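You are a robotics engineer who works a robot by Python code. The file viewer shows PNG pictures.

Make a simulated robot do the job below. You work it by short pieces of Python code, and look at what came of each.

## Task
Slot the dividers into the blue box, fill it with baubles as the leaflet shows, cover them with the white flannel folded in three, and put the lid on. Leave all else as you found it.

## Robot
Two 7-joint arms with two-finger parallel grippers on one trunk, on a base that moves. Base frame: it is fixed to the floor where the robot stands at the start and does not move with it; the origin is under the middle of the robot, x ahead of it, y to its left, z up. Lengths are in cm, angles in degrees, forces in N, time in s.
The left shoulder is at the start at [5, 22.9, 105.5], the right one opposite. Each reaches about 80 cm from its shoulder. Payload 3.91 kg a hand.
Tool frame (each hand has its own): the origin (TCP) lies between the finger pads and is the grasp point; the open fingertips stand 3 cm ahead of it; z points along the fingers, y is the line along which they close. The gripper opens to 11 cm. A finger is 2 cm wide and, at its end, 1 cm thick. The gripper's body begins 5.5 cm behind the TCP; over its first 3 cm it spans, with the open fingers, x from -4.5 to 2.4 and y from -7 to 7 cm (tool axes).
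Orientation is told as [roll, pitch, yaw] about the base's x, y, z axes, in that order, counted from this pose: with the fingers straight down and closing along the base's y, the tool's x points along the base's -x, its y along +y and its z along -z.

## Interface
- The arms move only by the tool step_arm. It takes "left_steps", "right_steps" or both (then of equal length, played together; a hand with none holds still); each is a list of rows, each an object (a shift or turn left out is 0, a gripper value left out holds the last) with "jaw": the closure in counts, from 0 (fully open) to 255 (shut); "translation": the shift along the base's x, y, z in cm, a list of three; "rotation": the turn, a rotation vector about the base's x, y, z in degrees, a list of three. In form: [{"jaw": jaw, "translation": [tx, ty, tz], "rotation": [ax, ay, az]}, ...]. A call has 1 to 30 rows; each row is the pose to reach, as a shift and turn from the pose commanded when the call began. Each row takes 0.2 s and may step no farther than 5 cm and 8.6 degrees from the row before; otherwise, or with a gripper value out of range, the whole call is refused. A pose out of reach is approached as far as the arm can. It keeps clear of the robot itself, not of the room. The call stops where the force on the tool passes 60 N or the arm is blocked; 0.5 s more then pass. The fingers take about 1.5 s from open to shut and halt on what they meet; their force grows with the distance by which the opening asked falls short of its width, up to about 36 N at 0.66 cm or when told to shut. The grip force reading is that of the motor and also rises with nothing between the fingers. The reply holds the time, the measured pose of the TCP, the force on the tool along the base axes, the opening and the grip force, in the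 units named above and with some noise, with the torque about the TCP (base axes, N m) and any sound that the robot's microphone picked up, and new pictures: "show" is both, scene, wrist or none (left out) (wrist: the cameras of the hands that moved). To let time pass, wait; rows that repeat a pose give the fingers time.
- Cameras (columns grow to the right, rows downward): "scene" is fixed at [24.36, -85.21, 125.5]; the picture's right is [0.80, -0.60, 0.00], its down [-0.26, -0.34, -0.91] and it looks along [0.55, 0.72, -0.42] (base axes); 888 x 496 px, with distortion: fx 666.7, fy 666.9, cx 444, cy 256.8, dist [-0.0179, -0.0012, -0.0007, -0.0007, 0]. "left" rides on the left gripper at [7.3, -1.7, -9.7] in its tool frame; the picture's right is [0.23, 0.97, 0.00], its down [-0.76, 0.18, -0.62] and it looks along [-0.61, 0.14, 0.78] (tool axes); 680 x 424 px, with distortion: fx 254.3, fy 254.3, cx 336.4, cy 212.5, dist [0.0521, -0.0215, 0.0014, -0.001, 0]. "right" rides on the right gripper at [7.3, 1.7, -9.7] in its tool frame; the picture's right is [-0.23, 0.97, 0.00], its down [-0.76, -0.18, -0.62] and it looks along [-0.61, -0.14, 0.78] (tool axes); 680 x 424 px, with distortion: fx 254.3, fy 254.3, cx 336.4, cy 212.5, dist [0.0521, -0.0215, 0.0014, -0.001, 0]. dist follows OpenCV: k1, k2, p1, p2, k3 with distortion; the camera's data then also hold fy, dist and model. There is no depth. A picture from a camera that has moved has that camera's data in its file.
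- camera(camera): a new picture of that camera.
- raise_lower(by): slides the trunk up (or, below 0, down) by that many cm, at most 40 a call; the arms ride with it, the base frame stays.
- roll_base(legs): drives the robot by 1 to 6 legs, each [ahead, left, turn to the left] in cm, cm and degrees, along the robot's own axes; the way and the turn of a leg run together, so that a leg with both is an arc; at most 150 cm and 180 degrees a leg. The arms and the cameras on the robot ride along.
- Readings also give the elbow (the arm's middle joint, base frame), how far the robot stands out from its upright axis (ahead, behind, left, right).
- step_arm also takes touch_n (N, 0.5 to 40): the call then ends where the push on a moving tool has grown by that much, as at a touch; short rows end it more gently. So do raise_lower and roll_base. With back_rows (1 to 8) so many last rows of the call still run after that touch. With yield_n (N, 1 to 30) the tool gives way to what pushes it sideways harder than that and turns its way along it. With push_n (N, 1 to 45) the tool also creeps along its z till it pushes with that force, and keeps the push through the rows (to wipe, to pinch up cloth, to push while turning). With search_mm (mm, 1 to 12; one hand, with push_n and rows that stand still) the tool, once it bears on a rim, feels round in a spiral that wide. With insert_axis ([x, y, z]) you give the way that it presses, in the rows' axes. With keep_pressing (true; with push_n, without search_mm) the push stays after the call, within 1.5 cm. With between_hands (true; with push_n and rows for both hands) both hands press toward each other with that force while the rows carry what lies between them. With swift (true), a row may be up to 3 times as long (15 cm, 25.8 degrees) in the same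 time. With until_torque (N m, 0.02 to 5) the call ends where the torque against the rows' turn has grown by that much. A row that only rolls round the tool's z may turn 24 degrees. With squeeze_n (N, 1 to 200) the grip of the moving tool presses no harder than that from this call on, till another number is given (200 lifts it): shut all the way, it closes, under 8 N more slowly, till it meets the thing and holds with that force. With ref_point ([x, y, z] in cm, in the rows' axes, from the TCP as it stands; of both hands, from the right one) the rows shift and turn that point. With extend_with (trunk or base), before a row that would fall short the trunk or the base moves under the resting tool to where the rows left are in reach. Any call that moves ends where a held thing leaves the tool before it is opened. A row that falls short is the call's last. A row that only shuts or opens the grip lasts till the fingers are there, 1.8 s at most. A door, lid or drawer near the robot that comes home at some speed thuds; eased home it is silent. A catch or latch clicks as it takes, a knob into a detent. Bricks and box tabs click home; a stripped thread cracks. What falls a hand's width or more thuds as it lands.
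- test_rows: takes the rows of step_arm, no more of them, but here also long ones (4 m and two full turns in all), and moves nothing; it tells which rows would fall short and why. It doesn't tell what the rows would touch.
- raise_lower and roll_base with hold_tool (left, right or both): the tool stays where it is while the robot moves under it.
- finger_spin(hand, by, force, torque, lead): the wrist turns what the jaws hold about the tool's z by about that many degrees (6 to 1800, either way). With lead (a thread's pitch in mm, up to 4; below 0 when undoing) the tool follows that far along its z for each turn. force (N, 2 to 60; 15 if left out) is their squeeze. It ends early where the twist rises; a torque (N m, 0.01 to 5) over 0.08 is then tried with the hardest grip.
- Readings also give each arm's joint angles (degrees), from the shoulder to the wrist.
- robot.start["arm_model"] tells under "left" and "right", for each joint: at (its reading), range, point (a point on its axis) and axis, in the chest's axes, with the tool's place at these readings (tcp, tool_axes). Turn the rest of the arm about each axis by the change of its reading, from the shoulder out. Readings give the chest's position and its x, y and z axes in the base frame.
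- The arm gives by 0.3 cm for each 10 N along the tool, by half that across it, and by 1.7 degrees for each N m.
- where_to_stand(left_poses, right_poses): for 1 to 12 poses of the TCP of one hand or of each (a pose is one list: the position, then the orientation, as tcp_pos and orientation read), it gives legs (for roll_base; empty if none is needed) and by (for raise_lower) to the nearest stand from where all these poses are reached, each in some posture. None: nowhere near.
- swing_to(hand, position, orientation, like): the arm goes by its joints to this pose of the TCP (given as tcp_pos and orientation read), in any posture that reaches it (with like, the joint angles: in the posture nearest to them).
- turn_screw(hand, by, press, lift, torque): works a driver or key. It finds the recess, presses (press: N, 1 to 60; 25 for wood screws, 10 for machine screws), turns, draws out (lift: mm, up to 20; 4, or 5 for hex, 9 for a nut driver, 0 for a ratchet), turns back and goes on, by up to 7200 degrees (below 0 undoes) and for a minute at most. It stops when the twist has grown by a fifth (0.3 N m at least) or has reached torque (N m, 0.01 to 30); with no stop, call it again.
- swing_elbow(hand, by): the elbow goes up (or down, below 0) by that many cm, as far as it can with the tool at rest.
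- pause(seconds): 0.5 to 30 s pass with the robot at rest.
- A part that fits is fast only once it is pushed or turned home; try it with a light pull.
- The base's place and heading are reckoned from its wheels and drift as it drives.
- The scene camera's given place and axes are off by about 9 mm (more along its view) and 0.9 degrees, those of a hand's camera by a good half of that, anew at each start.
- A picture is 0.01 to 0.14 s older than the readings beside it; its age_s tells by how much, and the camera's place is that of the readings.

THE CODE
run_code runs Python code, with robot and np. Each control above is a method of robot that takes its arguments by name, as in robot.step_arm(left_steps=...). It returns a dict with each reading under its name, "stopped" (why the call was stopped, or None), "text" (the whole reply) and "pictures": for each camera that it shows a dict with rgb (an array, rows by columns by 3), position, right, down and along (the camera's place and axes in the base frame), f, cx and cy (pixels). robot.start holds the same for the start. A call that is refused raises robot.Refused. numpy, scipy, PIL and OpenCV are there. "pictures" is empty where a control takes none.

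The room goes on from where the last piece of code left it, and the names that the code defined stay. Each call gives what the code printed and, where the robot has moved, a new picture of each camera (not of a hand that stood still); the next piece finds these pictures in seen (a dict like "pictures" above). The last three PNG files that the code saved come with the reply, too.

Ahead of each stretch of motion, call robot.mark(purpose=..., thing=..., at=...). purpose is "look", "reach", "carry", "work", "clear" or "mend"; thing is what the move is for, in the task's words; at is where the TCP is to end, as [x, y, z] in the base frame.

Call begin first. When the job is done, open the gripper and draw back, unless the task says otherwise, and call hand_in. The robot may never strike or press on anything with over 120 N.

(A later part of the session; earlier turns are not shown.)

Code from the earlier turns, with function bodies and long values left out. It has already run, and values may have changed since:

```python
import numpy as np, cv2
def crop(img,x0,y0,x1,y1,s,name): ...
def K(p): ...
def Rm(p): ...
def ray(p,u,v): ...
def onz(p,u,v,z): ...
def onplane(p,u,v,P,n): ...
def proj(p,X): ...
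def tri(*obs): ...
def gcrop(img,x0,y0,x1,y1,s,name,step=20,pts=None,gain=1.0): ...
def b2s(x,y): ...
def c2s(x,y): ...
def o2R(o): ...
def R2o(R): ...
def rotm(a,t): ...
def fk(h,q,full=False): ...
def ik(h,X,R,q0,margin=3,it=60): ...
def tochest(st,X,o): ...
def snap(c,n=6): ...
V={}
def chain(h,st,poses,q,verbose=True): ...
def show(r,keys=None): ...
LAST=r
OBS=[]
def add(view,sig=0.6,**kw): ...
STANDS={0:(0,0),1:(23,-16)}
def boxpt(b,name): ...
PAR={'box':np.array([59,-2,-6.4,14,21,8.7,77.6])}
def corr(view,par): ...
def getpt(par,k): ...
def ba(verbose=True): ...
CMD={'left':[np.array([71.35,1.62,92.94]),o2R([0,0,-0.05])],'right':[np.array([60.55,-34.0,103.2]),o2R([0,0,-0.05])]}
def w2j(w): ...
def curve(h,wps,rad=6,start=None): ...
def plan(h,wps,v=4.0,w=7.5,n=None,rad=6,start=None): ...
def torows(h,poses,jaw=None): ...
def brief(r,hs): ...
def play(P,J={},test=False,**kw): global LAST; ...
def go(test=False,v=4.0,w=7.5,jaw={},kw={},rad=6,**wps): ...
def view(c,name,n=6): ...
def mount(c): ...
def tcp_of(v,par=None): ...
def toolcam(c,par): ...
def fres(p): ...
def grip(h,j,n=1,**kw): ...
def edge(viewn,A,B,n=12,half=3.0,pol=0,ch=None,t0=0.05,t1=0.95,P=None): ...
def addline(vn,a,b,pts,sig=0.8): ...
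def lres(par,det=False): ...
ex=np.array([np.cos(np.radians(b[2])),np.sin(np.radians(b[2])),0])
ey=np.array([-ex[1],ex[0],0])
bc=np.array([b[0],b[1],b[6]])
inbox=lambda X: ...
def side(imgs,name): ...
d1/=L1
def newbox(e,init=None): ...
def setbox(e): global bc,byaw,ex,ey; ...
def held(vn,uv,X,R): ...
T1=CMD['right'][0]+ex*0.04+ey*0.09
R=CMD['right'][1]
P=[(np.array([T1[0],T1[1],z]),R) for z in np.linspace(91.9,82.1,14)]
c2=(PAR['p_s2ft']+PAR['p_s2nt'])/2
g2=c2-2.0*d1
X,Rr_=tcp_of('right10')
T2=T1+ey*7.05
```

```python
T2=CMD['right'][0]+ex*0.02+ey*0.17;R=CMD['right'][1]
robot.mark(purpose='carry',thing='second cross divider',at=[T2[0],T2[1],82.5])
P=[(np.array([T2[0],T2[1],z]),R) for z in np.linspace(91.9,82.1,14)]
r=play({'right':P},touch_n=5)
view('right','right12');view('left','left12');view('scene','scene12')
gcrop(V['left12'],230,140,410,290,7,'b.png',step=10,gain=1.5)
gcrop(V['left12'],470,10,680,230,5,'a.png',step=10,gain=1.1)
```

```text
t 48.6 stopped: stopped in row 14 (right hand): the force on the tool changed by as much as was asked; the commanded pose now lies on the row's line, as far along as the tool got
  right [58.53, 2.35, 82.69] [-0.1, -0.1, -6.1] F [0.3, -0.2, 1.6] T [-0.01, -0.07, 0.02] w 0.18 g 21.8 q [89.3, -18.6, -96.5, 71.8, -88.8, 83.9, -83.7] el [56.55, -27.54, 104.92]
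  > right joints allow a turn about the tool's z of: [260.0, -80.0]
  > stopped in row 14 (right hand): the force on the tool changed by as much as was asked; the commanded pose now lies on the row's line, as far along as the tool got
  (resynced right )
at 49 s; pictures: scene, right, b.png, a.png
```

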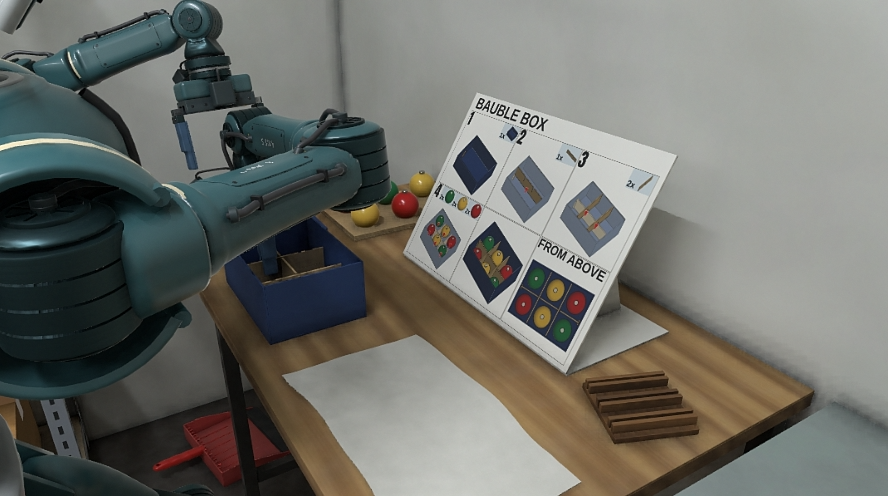

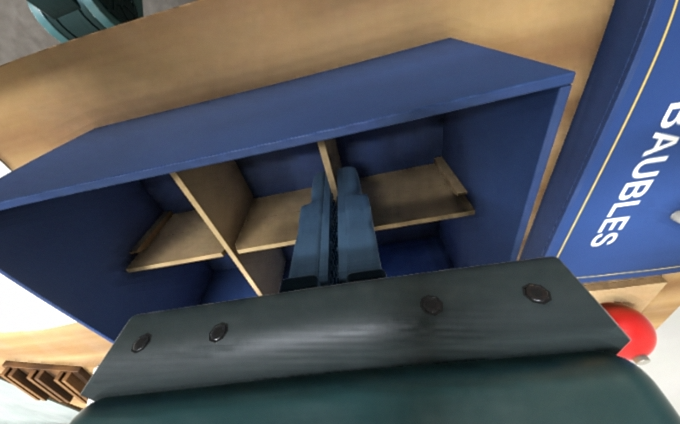

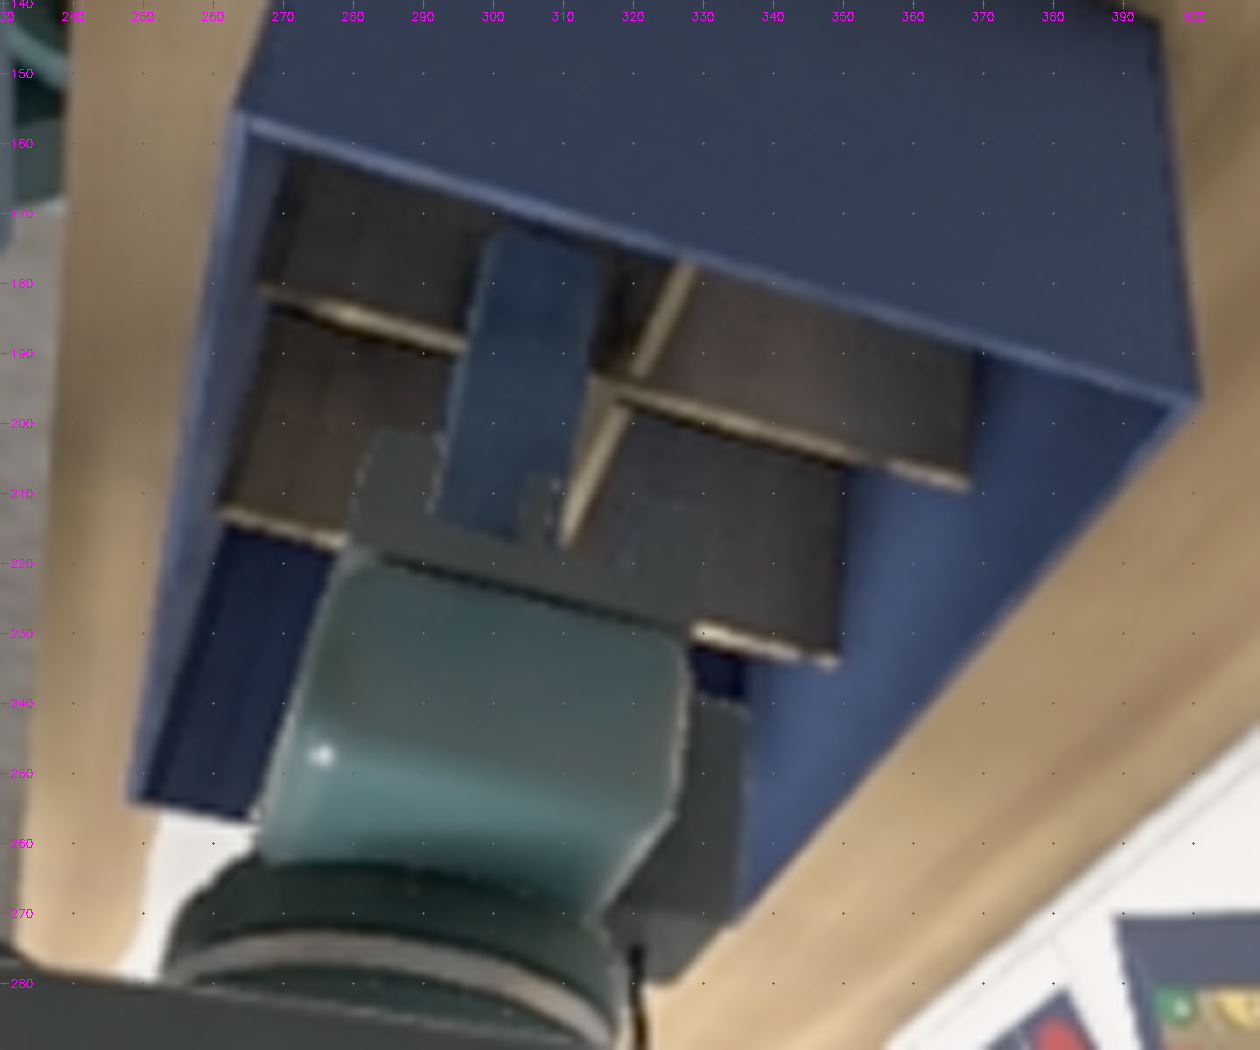

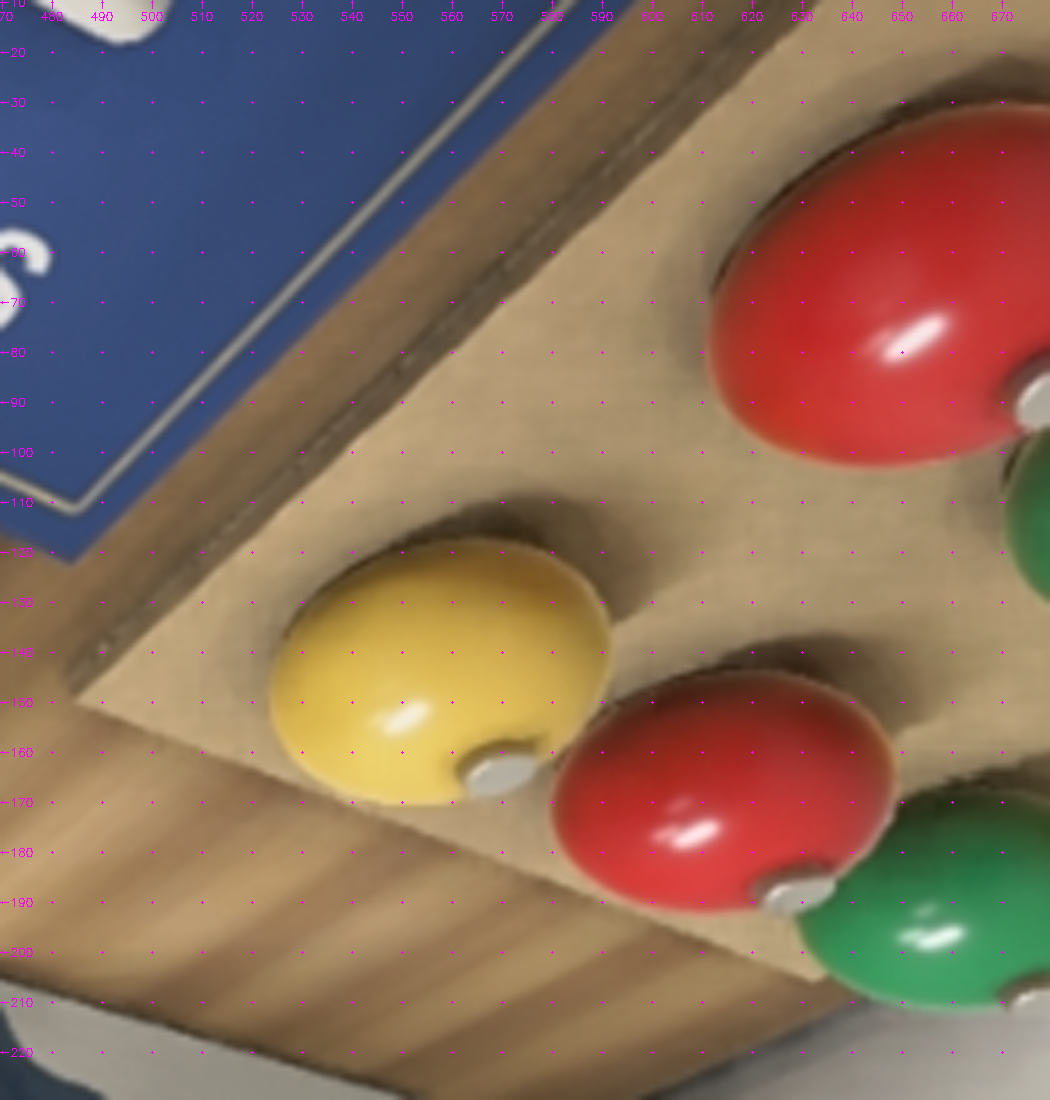

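```python
add('scene0',kR1=(346,186.3),kY1=(363.8,199.3),kG1=(384.6,178.5),kR2=(404.3,190.8),kY2=(421.3,171.7))
add('left1',kY1=(426.3,255.7),kR2=(391,295.7),kG1=(445.5,308))
add('left12',kY1=(570,164.3),kR2=(629.3,188),trayNRt=(484.5,149.7),lidFRl=(484.3,111.8),trayFRt=(632.5,205.7))
add('left2',trayFRt=(632.5,205.5))
add('right1',kR2=(672,228),kG2=(642,263))
OBS[:]=[o for o in OBS if o[1]!='trayFRt']
newbox('C',PAR['pose_B'])
add('left12',CFLb=(395.3,142.4),CNLt=(262.7,155.5),CFLt=(401.2,196.3),CNRt=(247.7,254.1))
add('right12',CNLt=(575,71),CNLb=(450,38.5),CNRb=(96,128))
ba(['pose','p_k','p_tray']);setbox('C')
def sphere(vn,uvs):
    p=corr(vn,PAR);D=np.array([ray(p,*uv)[1] for uv in uvs]);a=np.linalg.lstsq(D,np.ones(len(D)),rcond=None)[0];n=np.linalg.norm(a);return p['position'],a/n,np.arccos(1/n)
o,a,t=sphere('left12',[(523.6,148),(530,129.5),(564,117),(585,125),(591.7,140),(552,170.4),(535,165.5)])
k=PAR['p_kY1'];s=((k-o)[:2]@a[:2])/(a[:2]@a[:2]);print('Y1 centre',o+a*s,'r',s*np.sin(t))
o,a,t=sphere('left12',[(580,171),(590,153.5),(621,143.3),(641,150),(648.6,165),(610,191.8),(590,187)])
k=PAR['p_kR2'];s=((k-o)[:2]@a[:2])/(a[:2]@a[:2]);print('R2 centre',o+a*s,'r',s*np.sin(t))
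p=corr('left12',PAR);print('cap',np.linalg.norm(onz(p,562.5,167,k[2])-onz(p,577.3,162,k[2])))
tc=toolcam('right',PAR)
for uv in((355,168),(358,174),(361.5,193),(368,194),(372,220),(378,255),(381,270),(314,176),(311,200),(301,206),(297,235),(290,275)):
    print(uv,onplane(tc,*uv,[0.96,0,0],[1,0,0]).round(2))
gcrop(V['right9'],280,155,400,290,8,'a.png',step=10,gain=1.5)
gcrop(V['scene0'],325,160,440,235,10,'b.png',step=10,gain=1.0)
gcrop(V['scene12'],165,90,280,180,10,'c.png',step=10,gain=1.3)
```

```text
rms px 0.32 [('right1', 's1nb', [0.4, -1.4]), ('right1', 's2nb', [-0.1, -1.4]), ('right12', 'CNLb', [0.3, -1.3])]
p_trayNLt [80.65 28.4  76.75] +- [0.24 0.4  0.32]
p_trayNRt [78.65 11.21 76.93] +- [0.07 0.06 0.13]
pose_B [60.16 -1.63 -5.89] +- [0.04 0.05 0.11]
pose_C [60.24 -1.26 -5.77] +- [0.06 0.06 0.13]
p_kG1 [92.65 22.48 82.01] +- [0.3  0.29 0.25]
p_kR2 [91.83 14.12 82.05] +- [0.1  0.08 0.13]
p_kY1 [83.35 15.06 82.08] +- [0.09 0.07 0.13]
Y1 centre [83.32985353 15.01767165 78.94873632] r 2.6946444515377173
R2 centre [91.81696274 14.08967277 79.04428064] r 2.6668998617313737
cap 1.1360207236675943
(355, 168) [0.96 1.17 2.64]
(358, 174) [0.96 1.29 1.96]
(361.5, 193) [0.96 1.32 0.21]
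(368, 194) [0.96 1.61 0.04]
(372, 220) [ 0.96  1.58 -1.79]
(378, 255) [ 0.96  1.57 -3.63]
(381, 270) [ 0.96  1.58 -4.27]
(314, 176) [ 0.96 -1.11  2.67]
(311, 200) [ 0.96 -1.11  0.41]
(301, 206) [ 0.96 -1.58  0.07]
(297, 235) [ 0.96 -1.54 -1.91]
(290, 275) [ 0.96 -1.54 -3.92]
at 49 s; pictures: a.png, b.png, c.png
```

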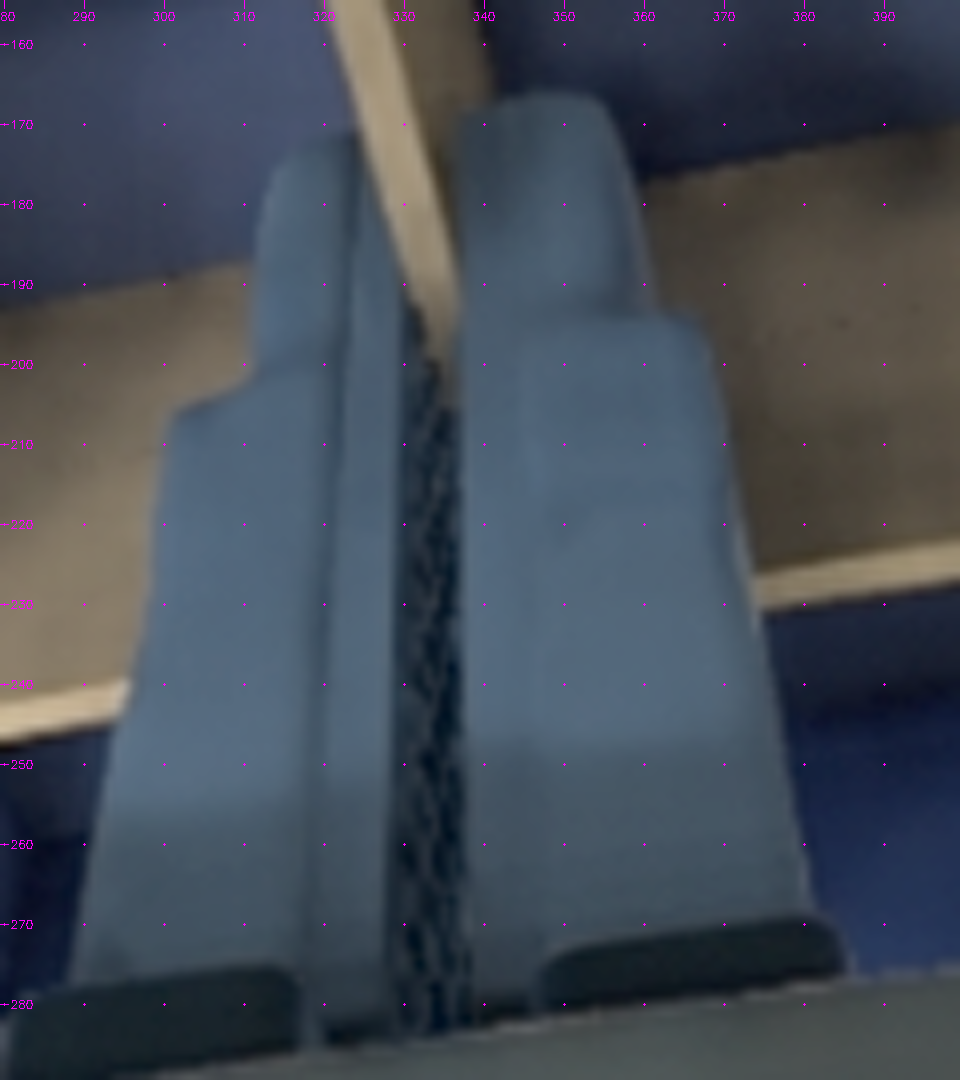

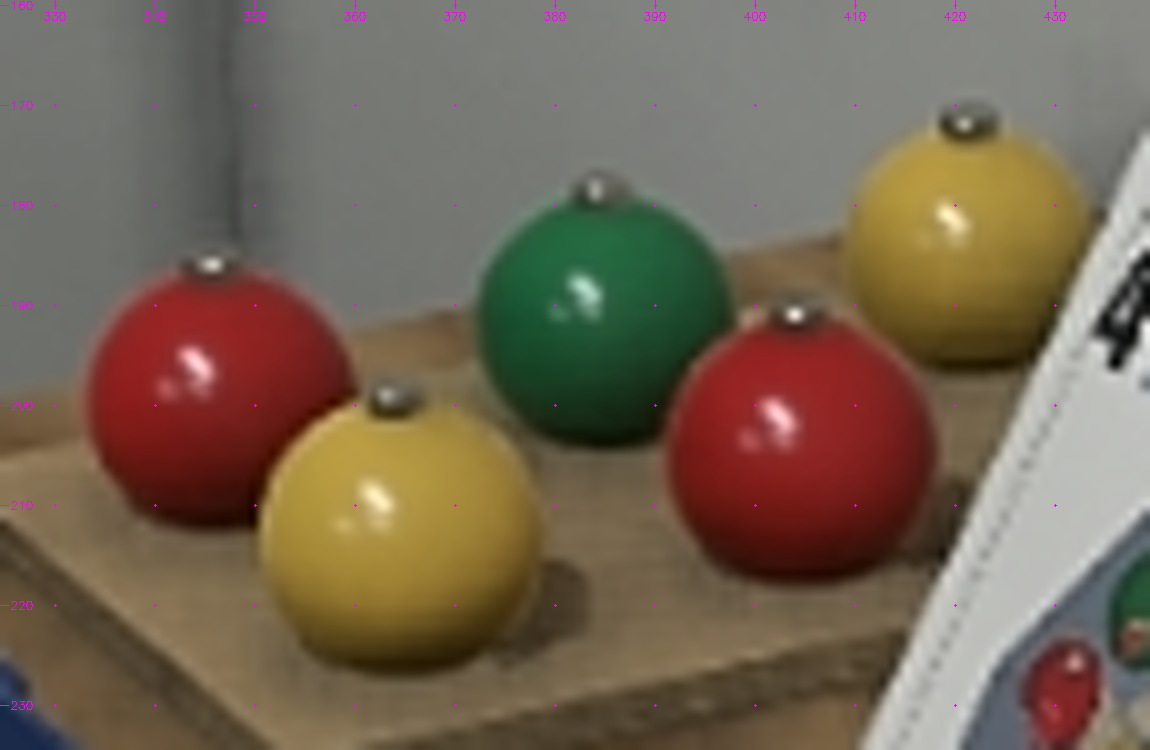

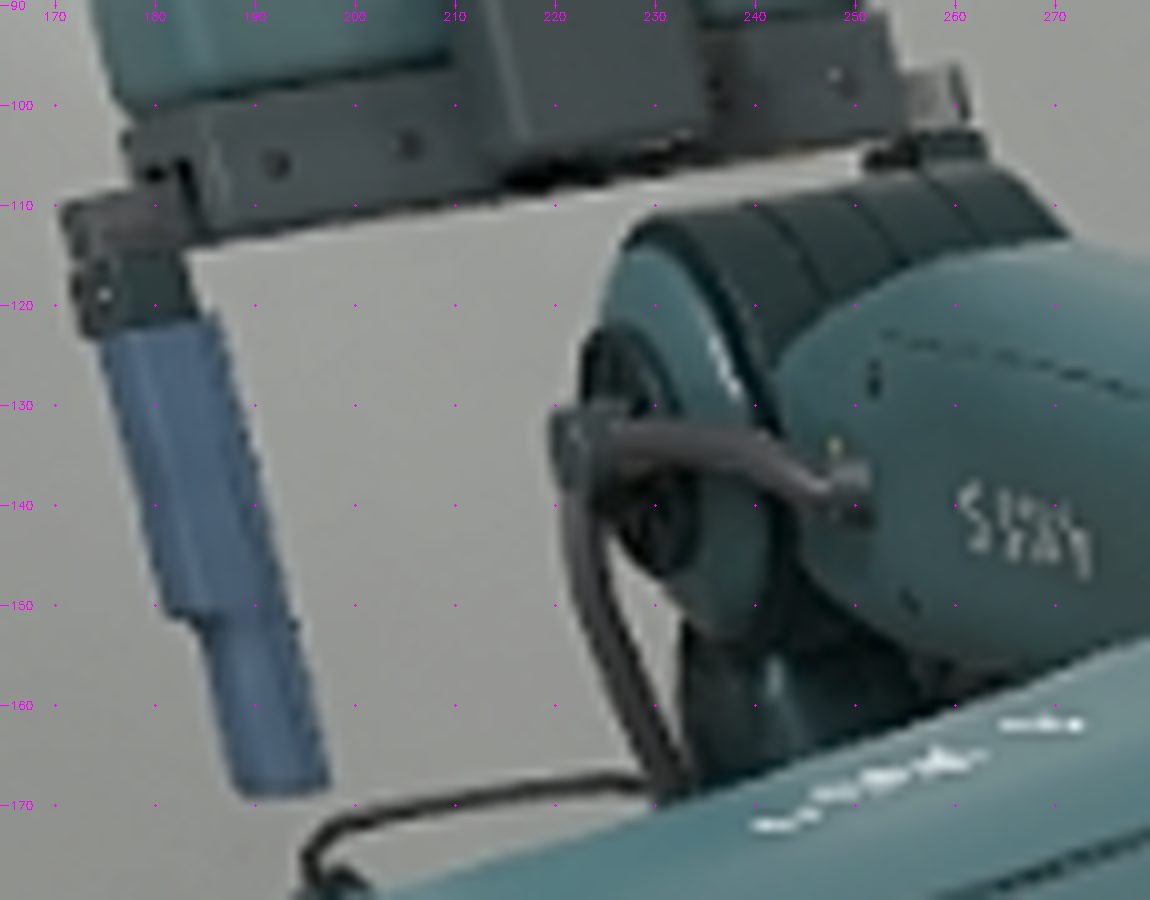

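```python
def feas(h,st,X,o,seeds):
    x,R=tochest(st,X,o);best=None
    for q0 in seeds:
        q,e=ik(h,x,R,q0,it=120)
        if best is None or e<best[1]:best=(q,e)
        if e<0.05:break
    return best
qL=LAST['left_joint angles'];print(qL)
cells={'NL':(-1,1),'NM':(-1,0),'NR':(-1,-1),'FL':(1,1),'FM':(1,0),'FR':(1,-1)}
cell=lambda k:bc+ex*3.55*cells[k][0]+ey*7.0*cells[k][1]
for st in((28,8,-27,105.4),(29,8,-28,105.4),(29,9,-30,105.4),(29,8,-28,110)):
    print(st);q=qL
    for nm,X,yaw in (('Y2',[101.2,21.6,84.7],-40),('Y2up',[101.2,21.6,91],-40),('G2',[100.3,13.2,84.7],-40),('G2up',[100.3,13.2,91],-40),('NLup',cell('NL')+[0,0,18],-50),('NL',cell('NL')+[0,0,8],-50),('NR',cell('NR')+[0,0,8],-50)):
        q,e=feas('left',st,X,[0,0,yaw],[q,qL]);x,R=tochest(st,X,[0,0,yaw]);P=fk('left',q,True)[2]
        el=rotm([0,0,1],np.radians(st[2]))@P[3]+[st[0],st[1],st[3]]
        print('  ',nm,q.round(0),round(e,2),'el',el.round(0),'rel',x.round(0))
pl=[[101.2,21.6,84.7,0,0,-40],[100.3,13.2,84.7,0,0,-40],[100.3,13.2,91,0,0,-40],[57.4,6,84.1,0,0,-50],[57.4,6,94,0,0,-50],[56,-8,84.1,0,0,-50]]
print(robot.where_to_stand(left_poses=pl)['text'])
# the same poses as they would lie for the robot after the drive, tested from here
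def virt(st,X,o,cur=(22.9,-16.1,0.1)):
    x,R=tochest(st,X,o);Rc=rotm([0,0,1],np.radians(cur[2]));return Rc@x+[cur[0],cur[1],105.4],Rc@R
st=(29,8,-28,105.4)
seq=[([84.2,23.5,92],-60),([84.2,23.5,84.7],-60),([84.2,23.5,92],-60),([57.4,6,94],-60),([57.4,6,84.1],-60),([57.4,6,94],-60),([100.3,13.2,91],-45),([100.3,13.2,84.7],-45),([100.3,13.2,91],-45),([56,-8,94],-60),([56,-8,84.1],-60),([60,0,94],-60),([101.2,21.6,91],-45),([101.2,21.6,84.7],-45)]
play({'left':[virt(st,X,[0,0,y]) for X,y in seq]},test=True);
```

```text
[74.5, 79.6, -55.6, 113.0, 107.5, -100.0, -53.2]
(28, 8, -27, 105.4)
   Y2 [ 80.  41. -67.  41.  73. -95. -16.] 0.02 el [ 73.  32. 102.] rel [ 59.  45. -21.]
   Y2up [  87.   41.  -67.   40.   72. -101.  -16.] 0.02 el [ 73.  32. 105.] rel [ 59.  45. -14.]
   G2 [ 81.  32. -68.  39.  71. -95.  -9.] 0.0 el [ 74.  27. 102.] rel [ 62.  37. -21.]
   G2up [  87.   32.  -67.   38.   72. -101.   -9.] 0.02 el [ 74.  27. 105.] rel [ 62.  37. -14.]
   NLup [  79.   34.  -60.  137.  101. -113.   80.] 0.02 el [ 74.  28. 101.] rel [ 27.  12. -11.]
   NL [  65.   38.  -71.  139.   79. -106.   73.] 0.0 el [72. 31. 95.] rel [ 27.  12. -21.]
   NR [  69.   12.  -76.  114.   75. -107.   74.] 0.0 el [71. 17. 95.] rel [ 32.  -1. -21.]
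(29, 8, -28, 105.4)
   Y2 [ 78.  46. -66.  49.  74. -95. -12.] 0.0 el [ 74.  34. 101.] rel [ 57.  46. -21.]
   Y2up [  85.   46.  -66.   48.   73. -102.  -12.] 0.01 el [ 74.  34. 104.] rel [ 57.  46. -14.]
   G2 [ 79.  37. -67.  47.  73. -96.  -5.] 0.0 el [ 75.  29. 101.] rel [ 61.  38. -21.]
   G2up [  86.   36.  -67.   46.   73. -102.   -5.] 0.01 el [ 75.  29. 104.] rel [ 61.  38. -14.]
   NLup [  80.   34.  -61.  139.  102. -112.   83.] 0.01 el [ 75.  28. 102.] rel [ 26.  12. -11.]
   NL [  64.   38.  -72.  141.   79. -107.   76.] 0.14 el [73. 30. 95.] rel [ 26.  12. -21.]
   NR [  69.   12.  -76.  116.   75. -107.   77.] 0.0 el [72. 16. 95.] rel [ 31.  -1. -21.]
(29, 9, -30, 105.4)
   Y2 [ 77.  49. -66.  52.  74. -96. -10.] 0.0 el [ 74.  35. 101.] rel [ 56.  47. -21.]
   Y2up [  84.   49.  -65.   51.   74. -103.  -10.] 0.01 el [ 75.  35. 104.] rel [ 56.  47. -14.]
   G2 [ 79.  40. -67.  49.  73. -96.  -3.] 0.0 el [ 75.  30. 101.] rel [ 60.  39. -21.]
   G2up [  85.   39.  -66.   49.   73. -103.   -3.] 0.01 el [ 76.  29. 104.] rel [ 60.  39. -14.]
   NLup [  80.   34.  -61.  139.  102. -111.   85.] 0.01 el [ 76.  27. 102.] rel [ 26.  12. -11.]
   NL [  65.   38.  -72.  141.   79. -106.   78.] 0.1 el [74. 30. 95.] rel [ 26.  12. -21.]
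   NR [  70.   13.  -76.  115.   75. -106.   78.] 0.0 el [72. 16. 95.] rel [ 32.  -1. -21.]
(29, 8, -28, 110)
   Y2 [ 74.  45. -67.  47.  74. -90. -13.] 0.01 el [ 74.  34. 104.] rel [ 57.  46. -25.]
   Y2up [ 80.  46. -67.  49.  74. -97. -12.] 0.01 el [ 74.  34. 107.] rel [ 57.  46. -19.]
   G2 [ 75.  36. -68.  45.  73. -90.  -5.] 0.0 el [ 75.  29. 104.] rel [ 61.  38. -25.]
   G2up [ 81.  37. -68.  47.  73. -97.  -4.] 0.01 el [ 75.  29. 107.] rel [ 61.  38. -19.]
   NLup [  72.   36.  -65.  141.   92. -110.   81.] 0.08 el [ 74.  29. 103.] rel [ 26.  12. -16.]
   NL [  59.   40.  -78.  140.   68. -102.   73.] 0.0 el [72. 32. 97.] rel [ 26.  12. -26.]
   NR [  63.   13.  -79.  114.   68. -104.   74.] 0.0 el [71. 17. 97.] rel [ 31.  -1. -26.]
legs: None
by: None
left hand would fall short: row 4, 5, 6, 7, 10, 11, 12, 13 (row 4: the arm would meet the other arm; short by 18.9 cm and 0.0 degrees; another posture of the arm reaches the last pose; with extend_with the robot looks for a place from which the rows are in reach)
at 49 s; pictures: scene
```

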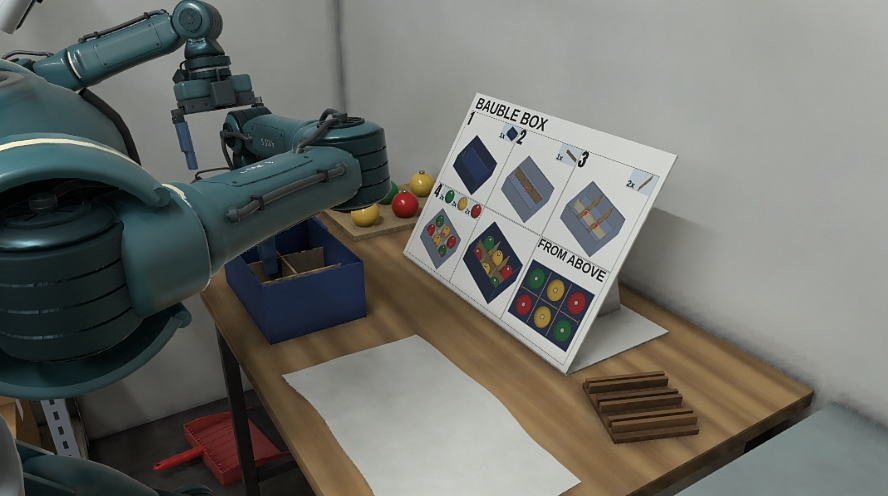

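```python
CMD['right']=[np.array([T2[0],T2[1],82.5]),R]
robot.mark(purpose='clear',thing='second cross divider',at=[58,-41,101])
r=grip('right',w2j(2.2))
r=go(right=[([T2[0],T2[1],94],None,4),([58,-41,101],[0,0,0])])
view('right','right13');view('left','left13');view('scene','scene13')
for st in((28,8,-27,105.4),(27.5,9,-27,105.4),(29,8,-28,105.4)):
    print(st);play({'left':[virt(st,X,[0,0,y]) for X,y in seq]},test=True)
gcrop(V['left13'],230,140,410,290,7,'b.png',step=10,gain=1.5)
```

```text
t 49.1 stopped: None
  right [58.52, 2.35, 82.68] [-0.1, -0.1, -6.1] F [0.4, 0.6, 0.1] T [0.01, 0.0, 0.0] w 2.19 g 0.1 q [89.3, -18.6, -96.5, 71.8, -88.8, 83.9, -83.6] el [56.55, -27.54, 104.92]
  > right joints allow a turn about the tool's z of: [260.0, -80.0]
t 52.9 stopped: None
  right [57.76, -41.0, 101.21] [-0.1, -0.1, 16.1] F [-1.3, 0.9, -0.7] T [0.0, -0.03, -0.03] w 2.19 g 0.0 q [103.6, 61.2, -74.7, 121.0, -69.5, 109.4, -131.9] el [44.04, -65.69, 109.72]
  > right joints allow a turn about the tool's z of: [310.0, -40.0]
(28, 8, -27, 105.4)
every row is in reach
(27.5, 9, -27, 105.4)
every row is in reach
(29, 8, -28, 105.4)
every row is in reach
at 53 s; pictures: scene, right, b.png
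```

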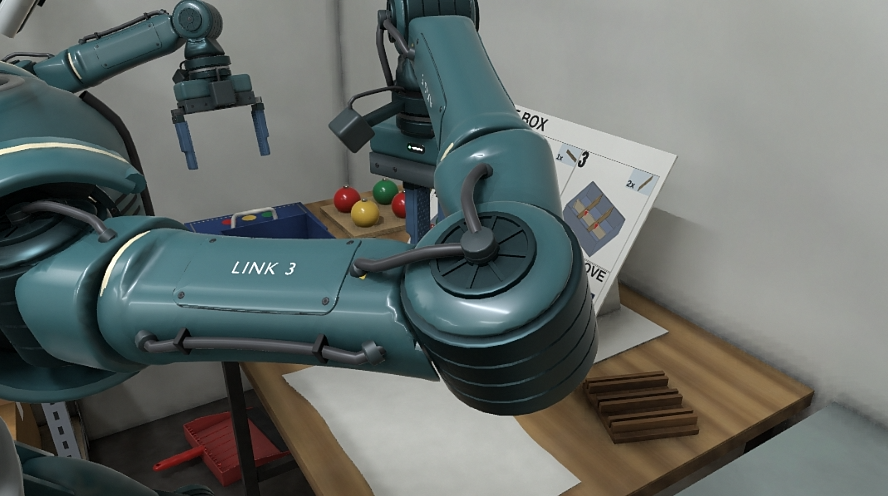

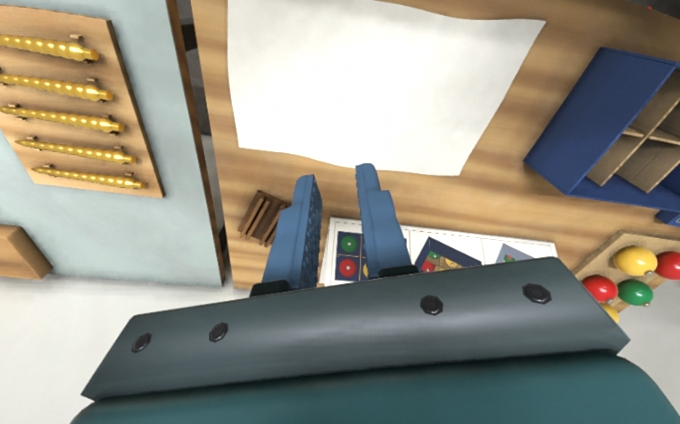

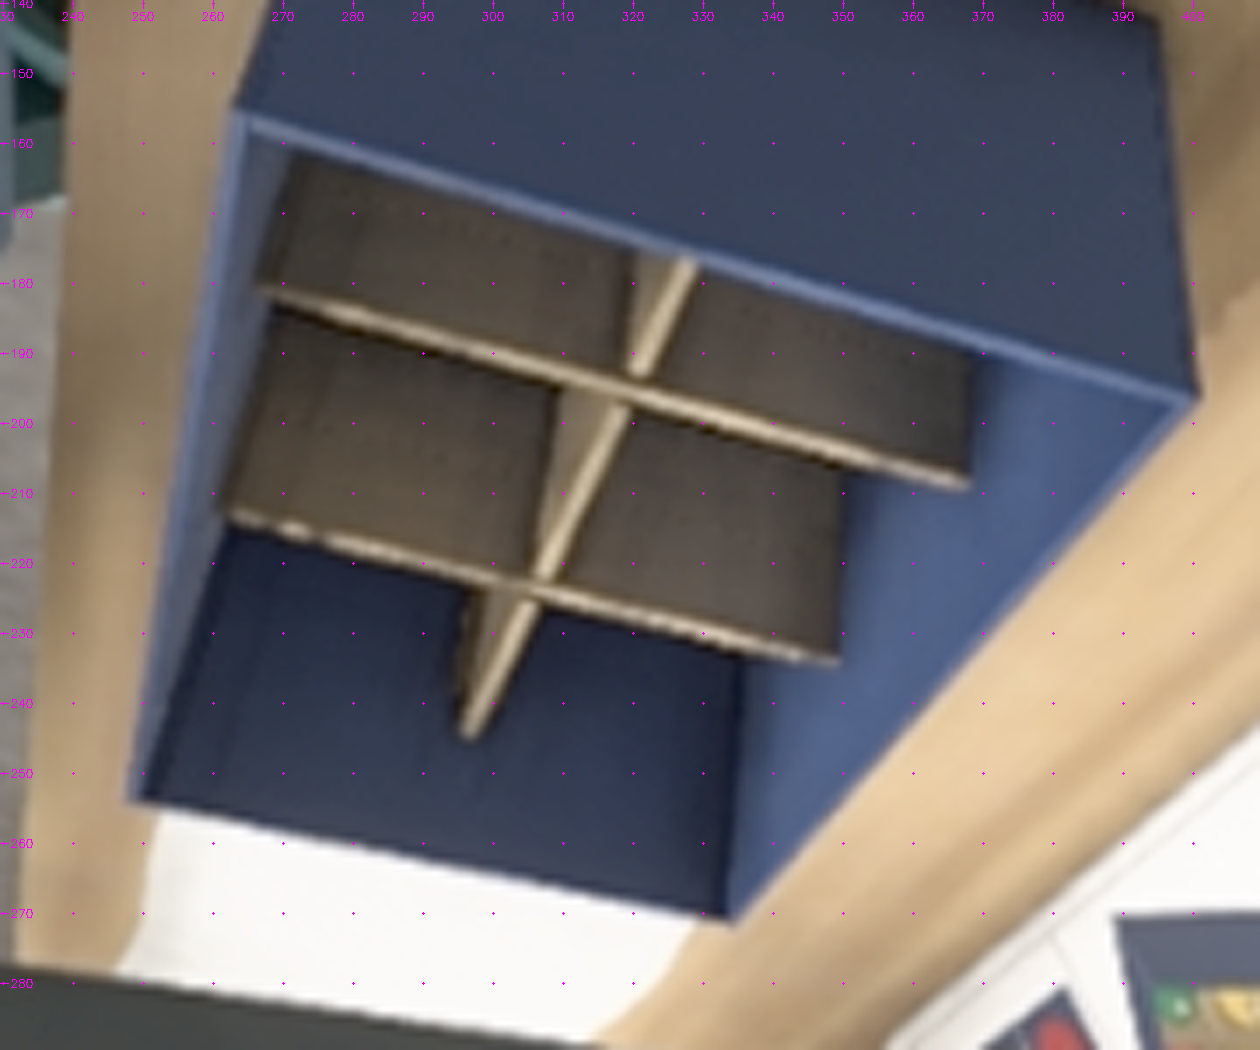

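```python
CMD['right']=[np.array([57.9,-41.0,101.1]),o2R([0,0,16.1])]
p=corr('scene0',PAR)
print(onz(p,90,448,0),[onplane(p,*uv,onz(p,90,448,0),[0.994,-0.1,0]).round(0) for uv in((70,480),(20,325),(45,400))])
p=corr('right0',PAR);print(onz(p,477,66,0),onz(p,258,93,0),onz(p,575,0,0))
p=corr('left0',PAR);print(onz(p,373,79,0),onz(p,555,38,0))
gcrop(V['left2'],0,0,280,300,4,'a.png',gain=1.5)
gcrop(V['left0'],440,0,680,120,5,'b.png',gain=1.8)
```

```text
[33.15308463 84.31987892  0.        ] [array([25.,  6., 54.]), array([25.,  6., 81.]), array([25.,  7., 68.])]
[59.78714609 33.01931204  0.        ] [ 50.16986682 -53.00241708   0.        ] [46.49677851 62.92059766  0.        ]
[58.23811402 32.78785466  0.        ] [33.08153624 85.82168496  0.        ]
at 53 s; pictures: a.png, b.png
```

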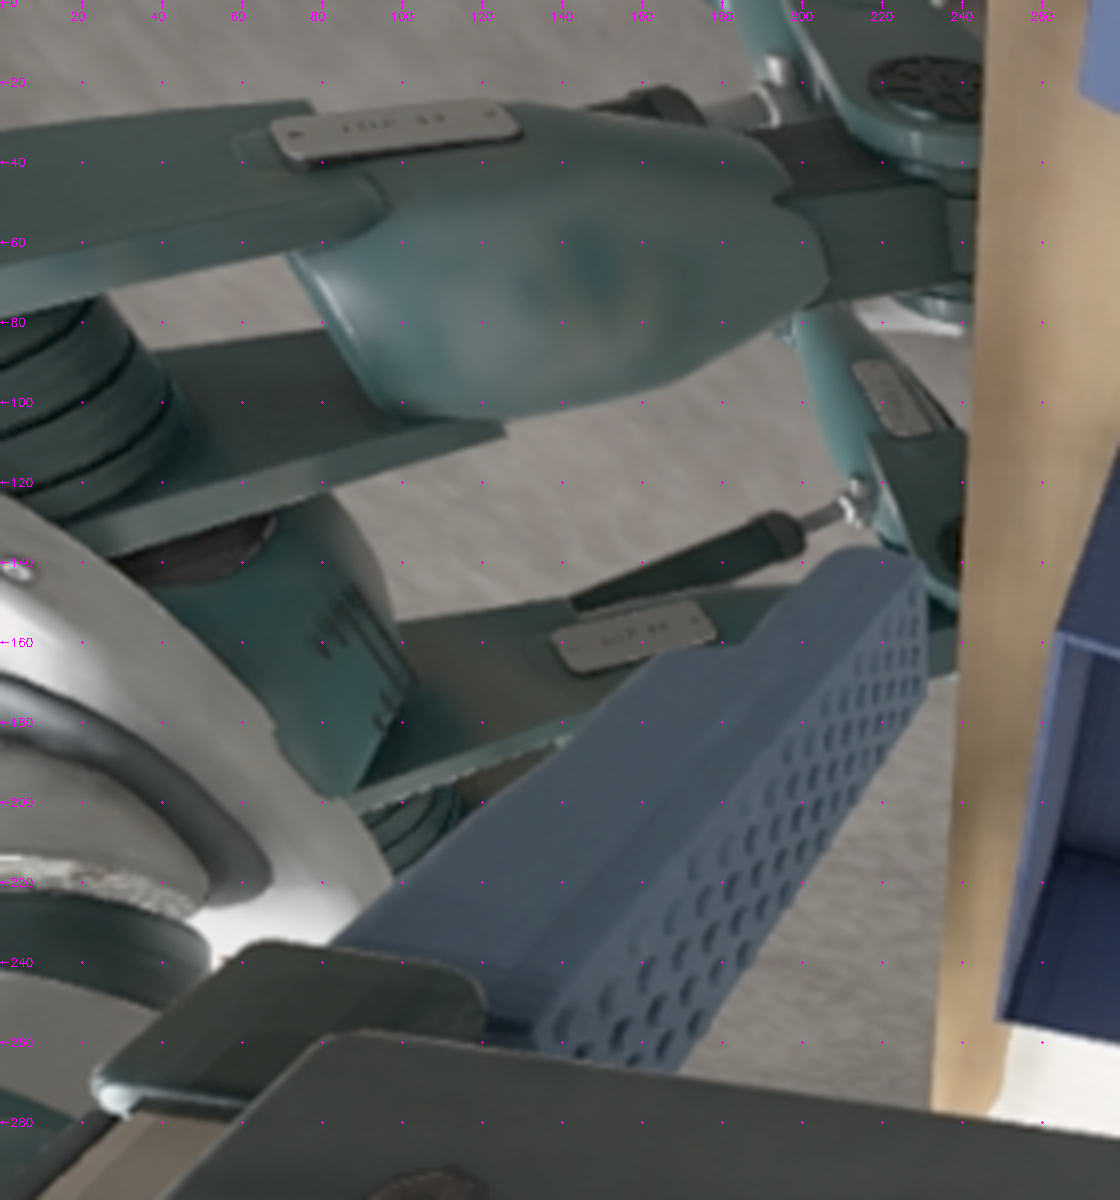

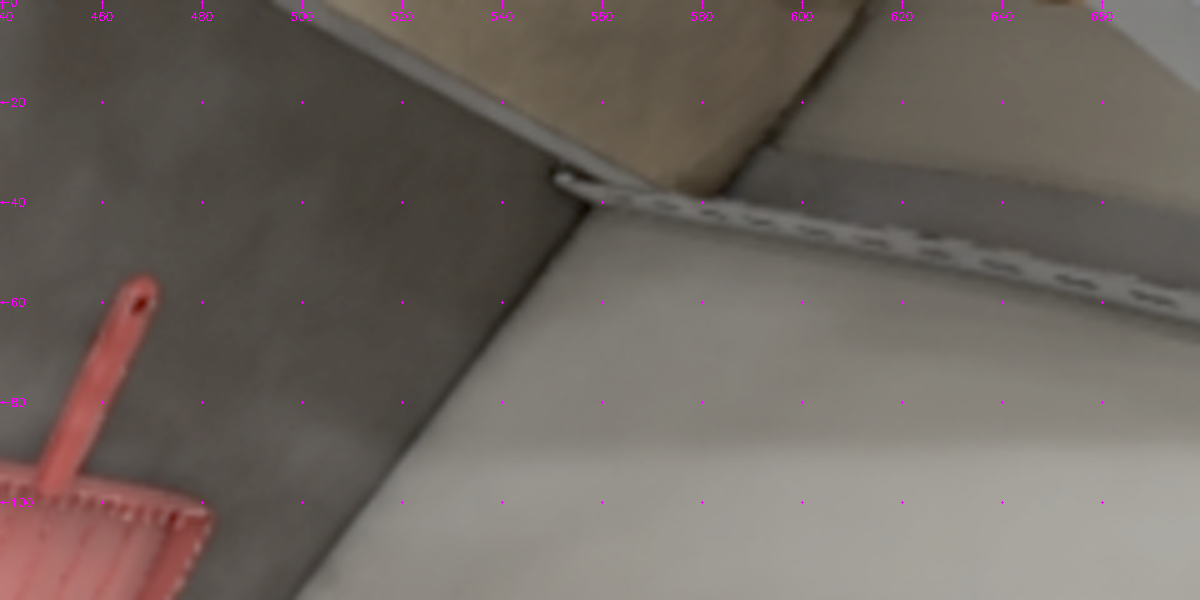

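```python
p=corr('left0',PAR);B=onz(p,553,36,0);print(B)
def atdist(p,u,v,h):
    o,d=ray(p,u,v);return o+d*h/np.linalg.norm(d[:2])
h=np.linalg.norm((B-p['position'])[:2]);print([atdist(p,*uv,h)[2].round(1) for uv in((591,43.5),(603,46),(614.5,48),(626.5,50.5),(640,53),(655,56),(670,59.3))])
p=corr('scene0',PAR)
holes=[(26,319),(30.7,335.5),(36,352),(41,368.5),(46,384.5),(51,400),(56,415),(60.7,430),(65.3,444.5),(70,458.5),(74,472),(78.3,485.5)]
z=np.array([atdist(p,*uv,130) for uv in holes]);print(z[[0,-1]],np.diff(z[:,2]).round(2))
for X in([97,22,86],[99,30,86],[97,35,86],[95,45,86],[90,55,86]):
    r=robot.where_to_stand(left_poses=[X+[0,0,-30]]);print(X,r['legs'],r['by'])
```

```text
[32.78409107 84.8012034   0.        ]
[np.float64(16.6), np.float64(20.9), np.float64(24.7), np.float64(28.3), np.float64(32.0), np.float64(35.9), np.float64(39.5)]
[[26.99048499 43.48943597 62.86650293]
 [26.90006354 43.49155167 22.10535904]] [-3.54 -3.67 -3.75 -3.74 -3.72 -3.71 -3.78 -3.75 -3.73 -3.63 -3.75]
[97, 22, 86] [[7.5, 15.0, 0.0], [0.0, 0.0, -30.0]] 0.0
[99, 30, 86] [[7.5, 22.5, 0.0], [0.0, 0.0, -30.0]] 0.0
[97, 35, 86] [[7.5, 30.0, 0.0], [0.0, 0.0, -30.0]] 0.0
[95, 45, 86] [[7.5, 30.0, 0.0], [0.0, 0.0, -30.0]] 0.0
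[90, 55, 86] [[7.5, 30.0, 0.0], [0.0, 0.0, -30.0]] 0.0
at 53 s; pictures: scene
```

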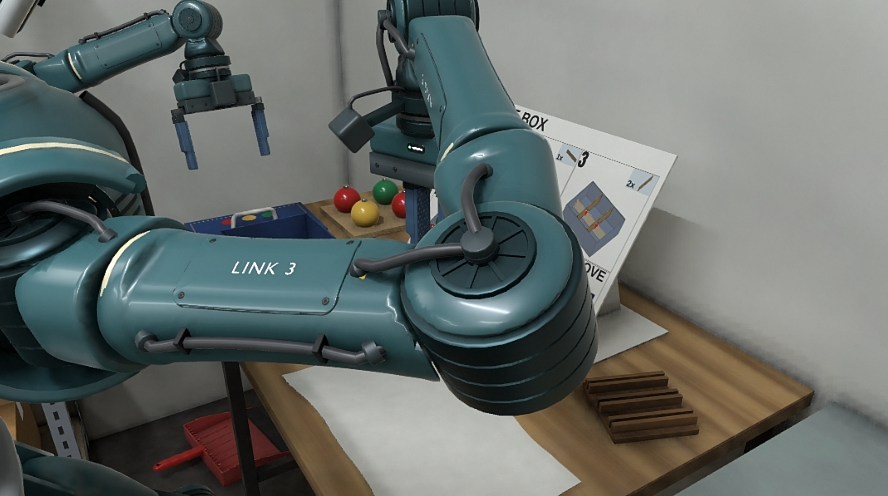

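```python
add('left13',CFLb=(395.3,142.4),CNLt=(262.7,155.5),CFLt=(401.2,196.3),CNRt=(247.7,254.1),CFRt=(334.4,271.6))
def drive(legs):
    global LAST
    a=LAST;A0=np.array(a['chest axes']).T;c0=np.array(a['chest position'])
    r=robot.roll_base(legs=legs);LAST=r;show(r)
    for h in CMD: CMD[h]=[np.array(r[h+'_tcp_pos']),o2R(r[h+'_orientation'])]
    return r
robot.mark(purpose='reach',thing='baubles',at=[76.4,21.5,96])
r=drive([[-0.7,24.85,-27.1]])
STANDS[2]=(28,8);CUR=2
view('right','right14');view('left','left14');view('scene','scene14');
```

```text
stopped: None
  time: 55.7
  left_tcp_pos: [76.96, 21.22, 96.14]
  left_orientation: [0.1, -15.0, -117.2]
  left_ft_force: [0.1, 0.3, -0.2]
  left_ft_torque: [0.0, -0.04, -0.02]
  left_width: 11.03
  left_grasp_force: 0.1
  left_joint angles: [74.8, 79.4, -55.4, 112.8, 107.7, -100.5, -53.1]
  left_elbow: [63.97, 49.21, 104.28]
  right_tcp_pos: [47.84, -30.09, 101.12]
  right_orientation: [0.0, -0.1, -11.4]
  right_ft_force: [-0.2, -1.0, -0.9]
  right_ft_torque: [-0.01, 0.0, 0.02]
  right_width: 2.19
  right_grasp_force: 0.1
  right_joint angles: [103.6, 61.3, -74.7, 121.0, -69.5, 109.4, -131.9]
  right_elbow: [24.07, -45.42, 109.53]
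  trunk travel left (down, up): [-27.1, 23.2]
  robot x, y, heading: [28.81, 8.19, -27.5]
  stands out: [44.1, 29.5, 59.5, 55.7]
  chest position: [28.14, 7.91, 105.17]
  chest axes: [[0.8868, -0.4622, 0.0001], [0.4622, 0.8868, 0.0002], [-0.0002, -0.0001, 1.0]]
at 56 s; pictures: scene, right, left
```

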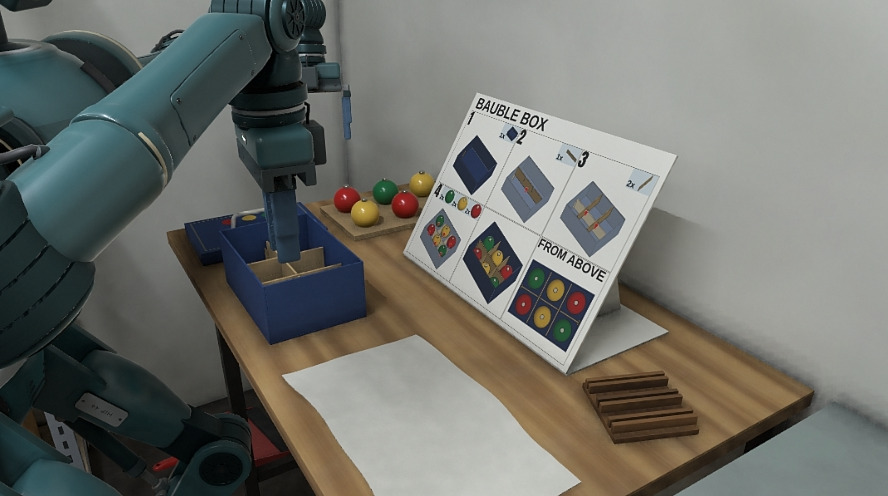

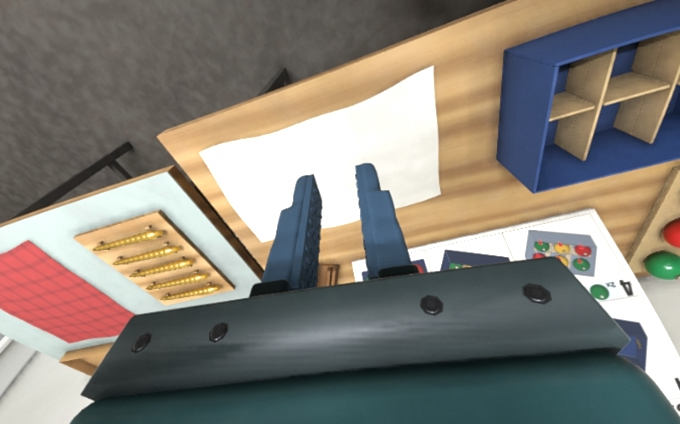

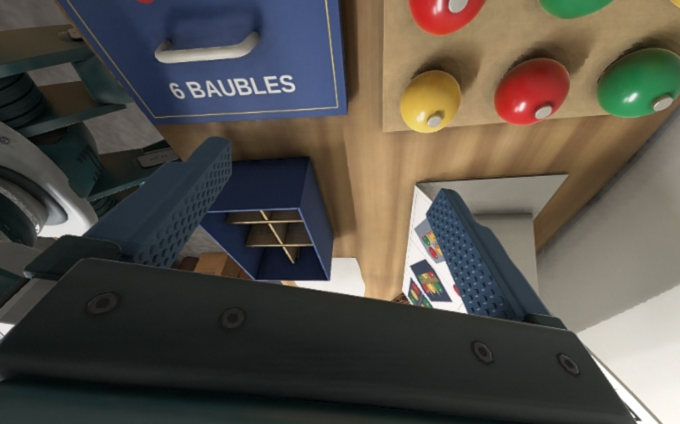

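```python
gcrop(V['left14'],370,0,680,150,4,'a.png',step=10,gain=1.0)
gcrop(V['left14'],130,20,440,300,4,'b.png',step=10,gain=1.5)
gcrop(V['right14'],400,20,680,240,5,'c.png',step=10,gain=1.4)
```

```text
at 56 s; pictures: a.png, b.png, c.png
```

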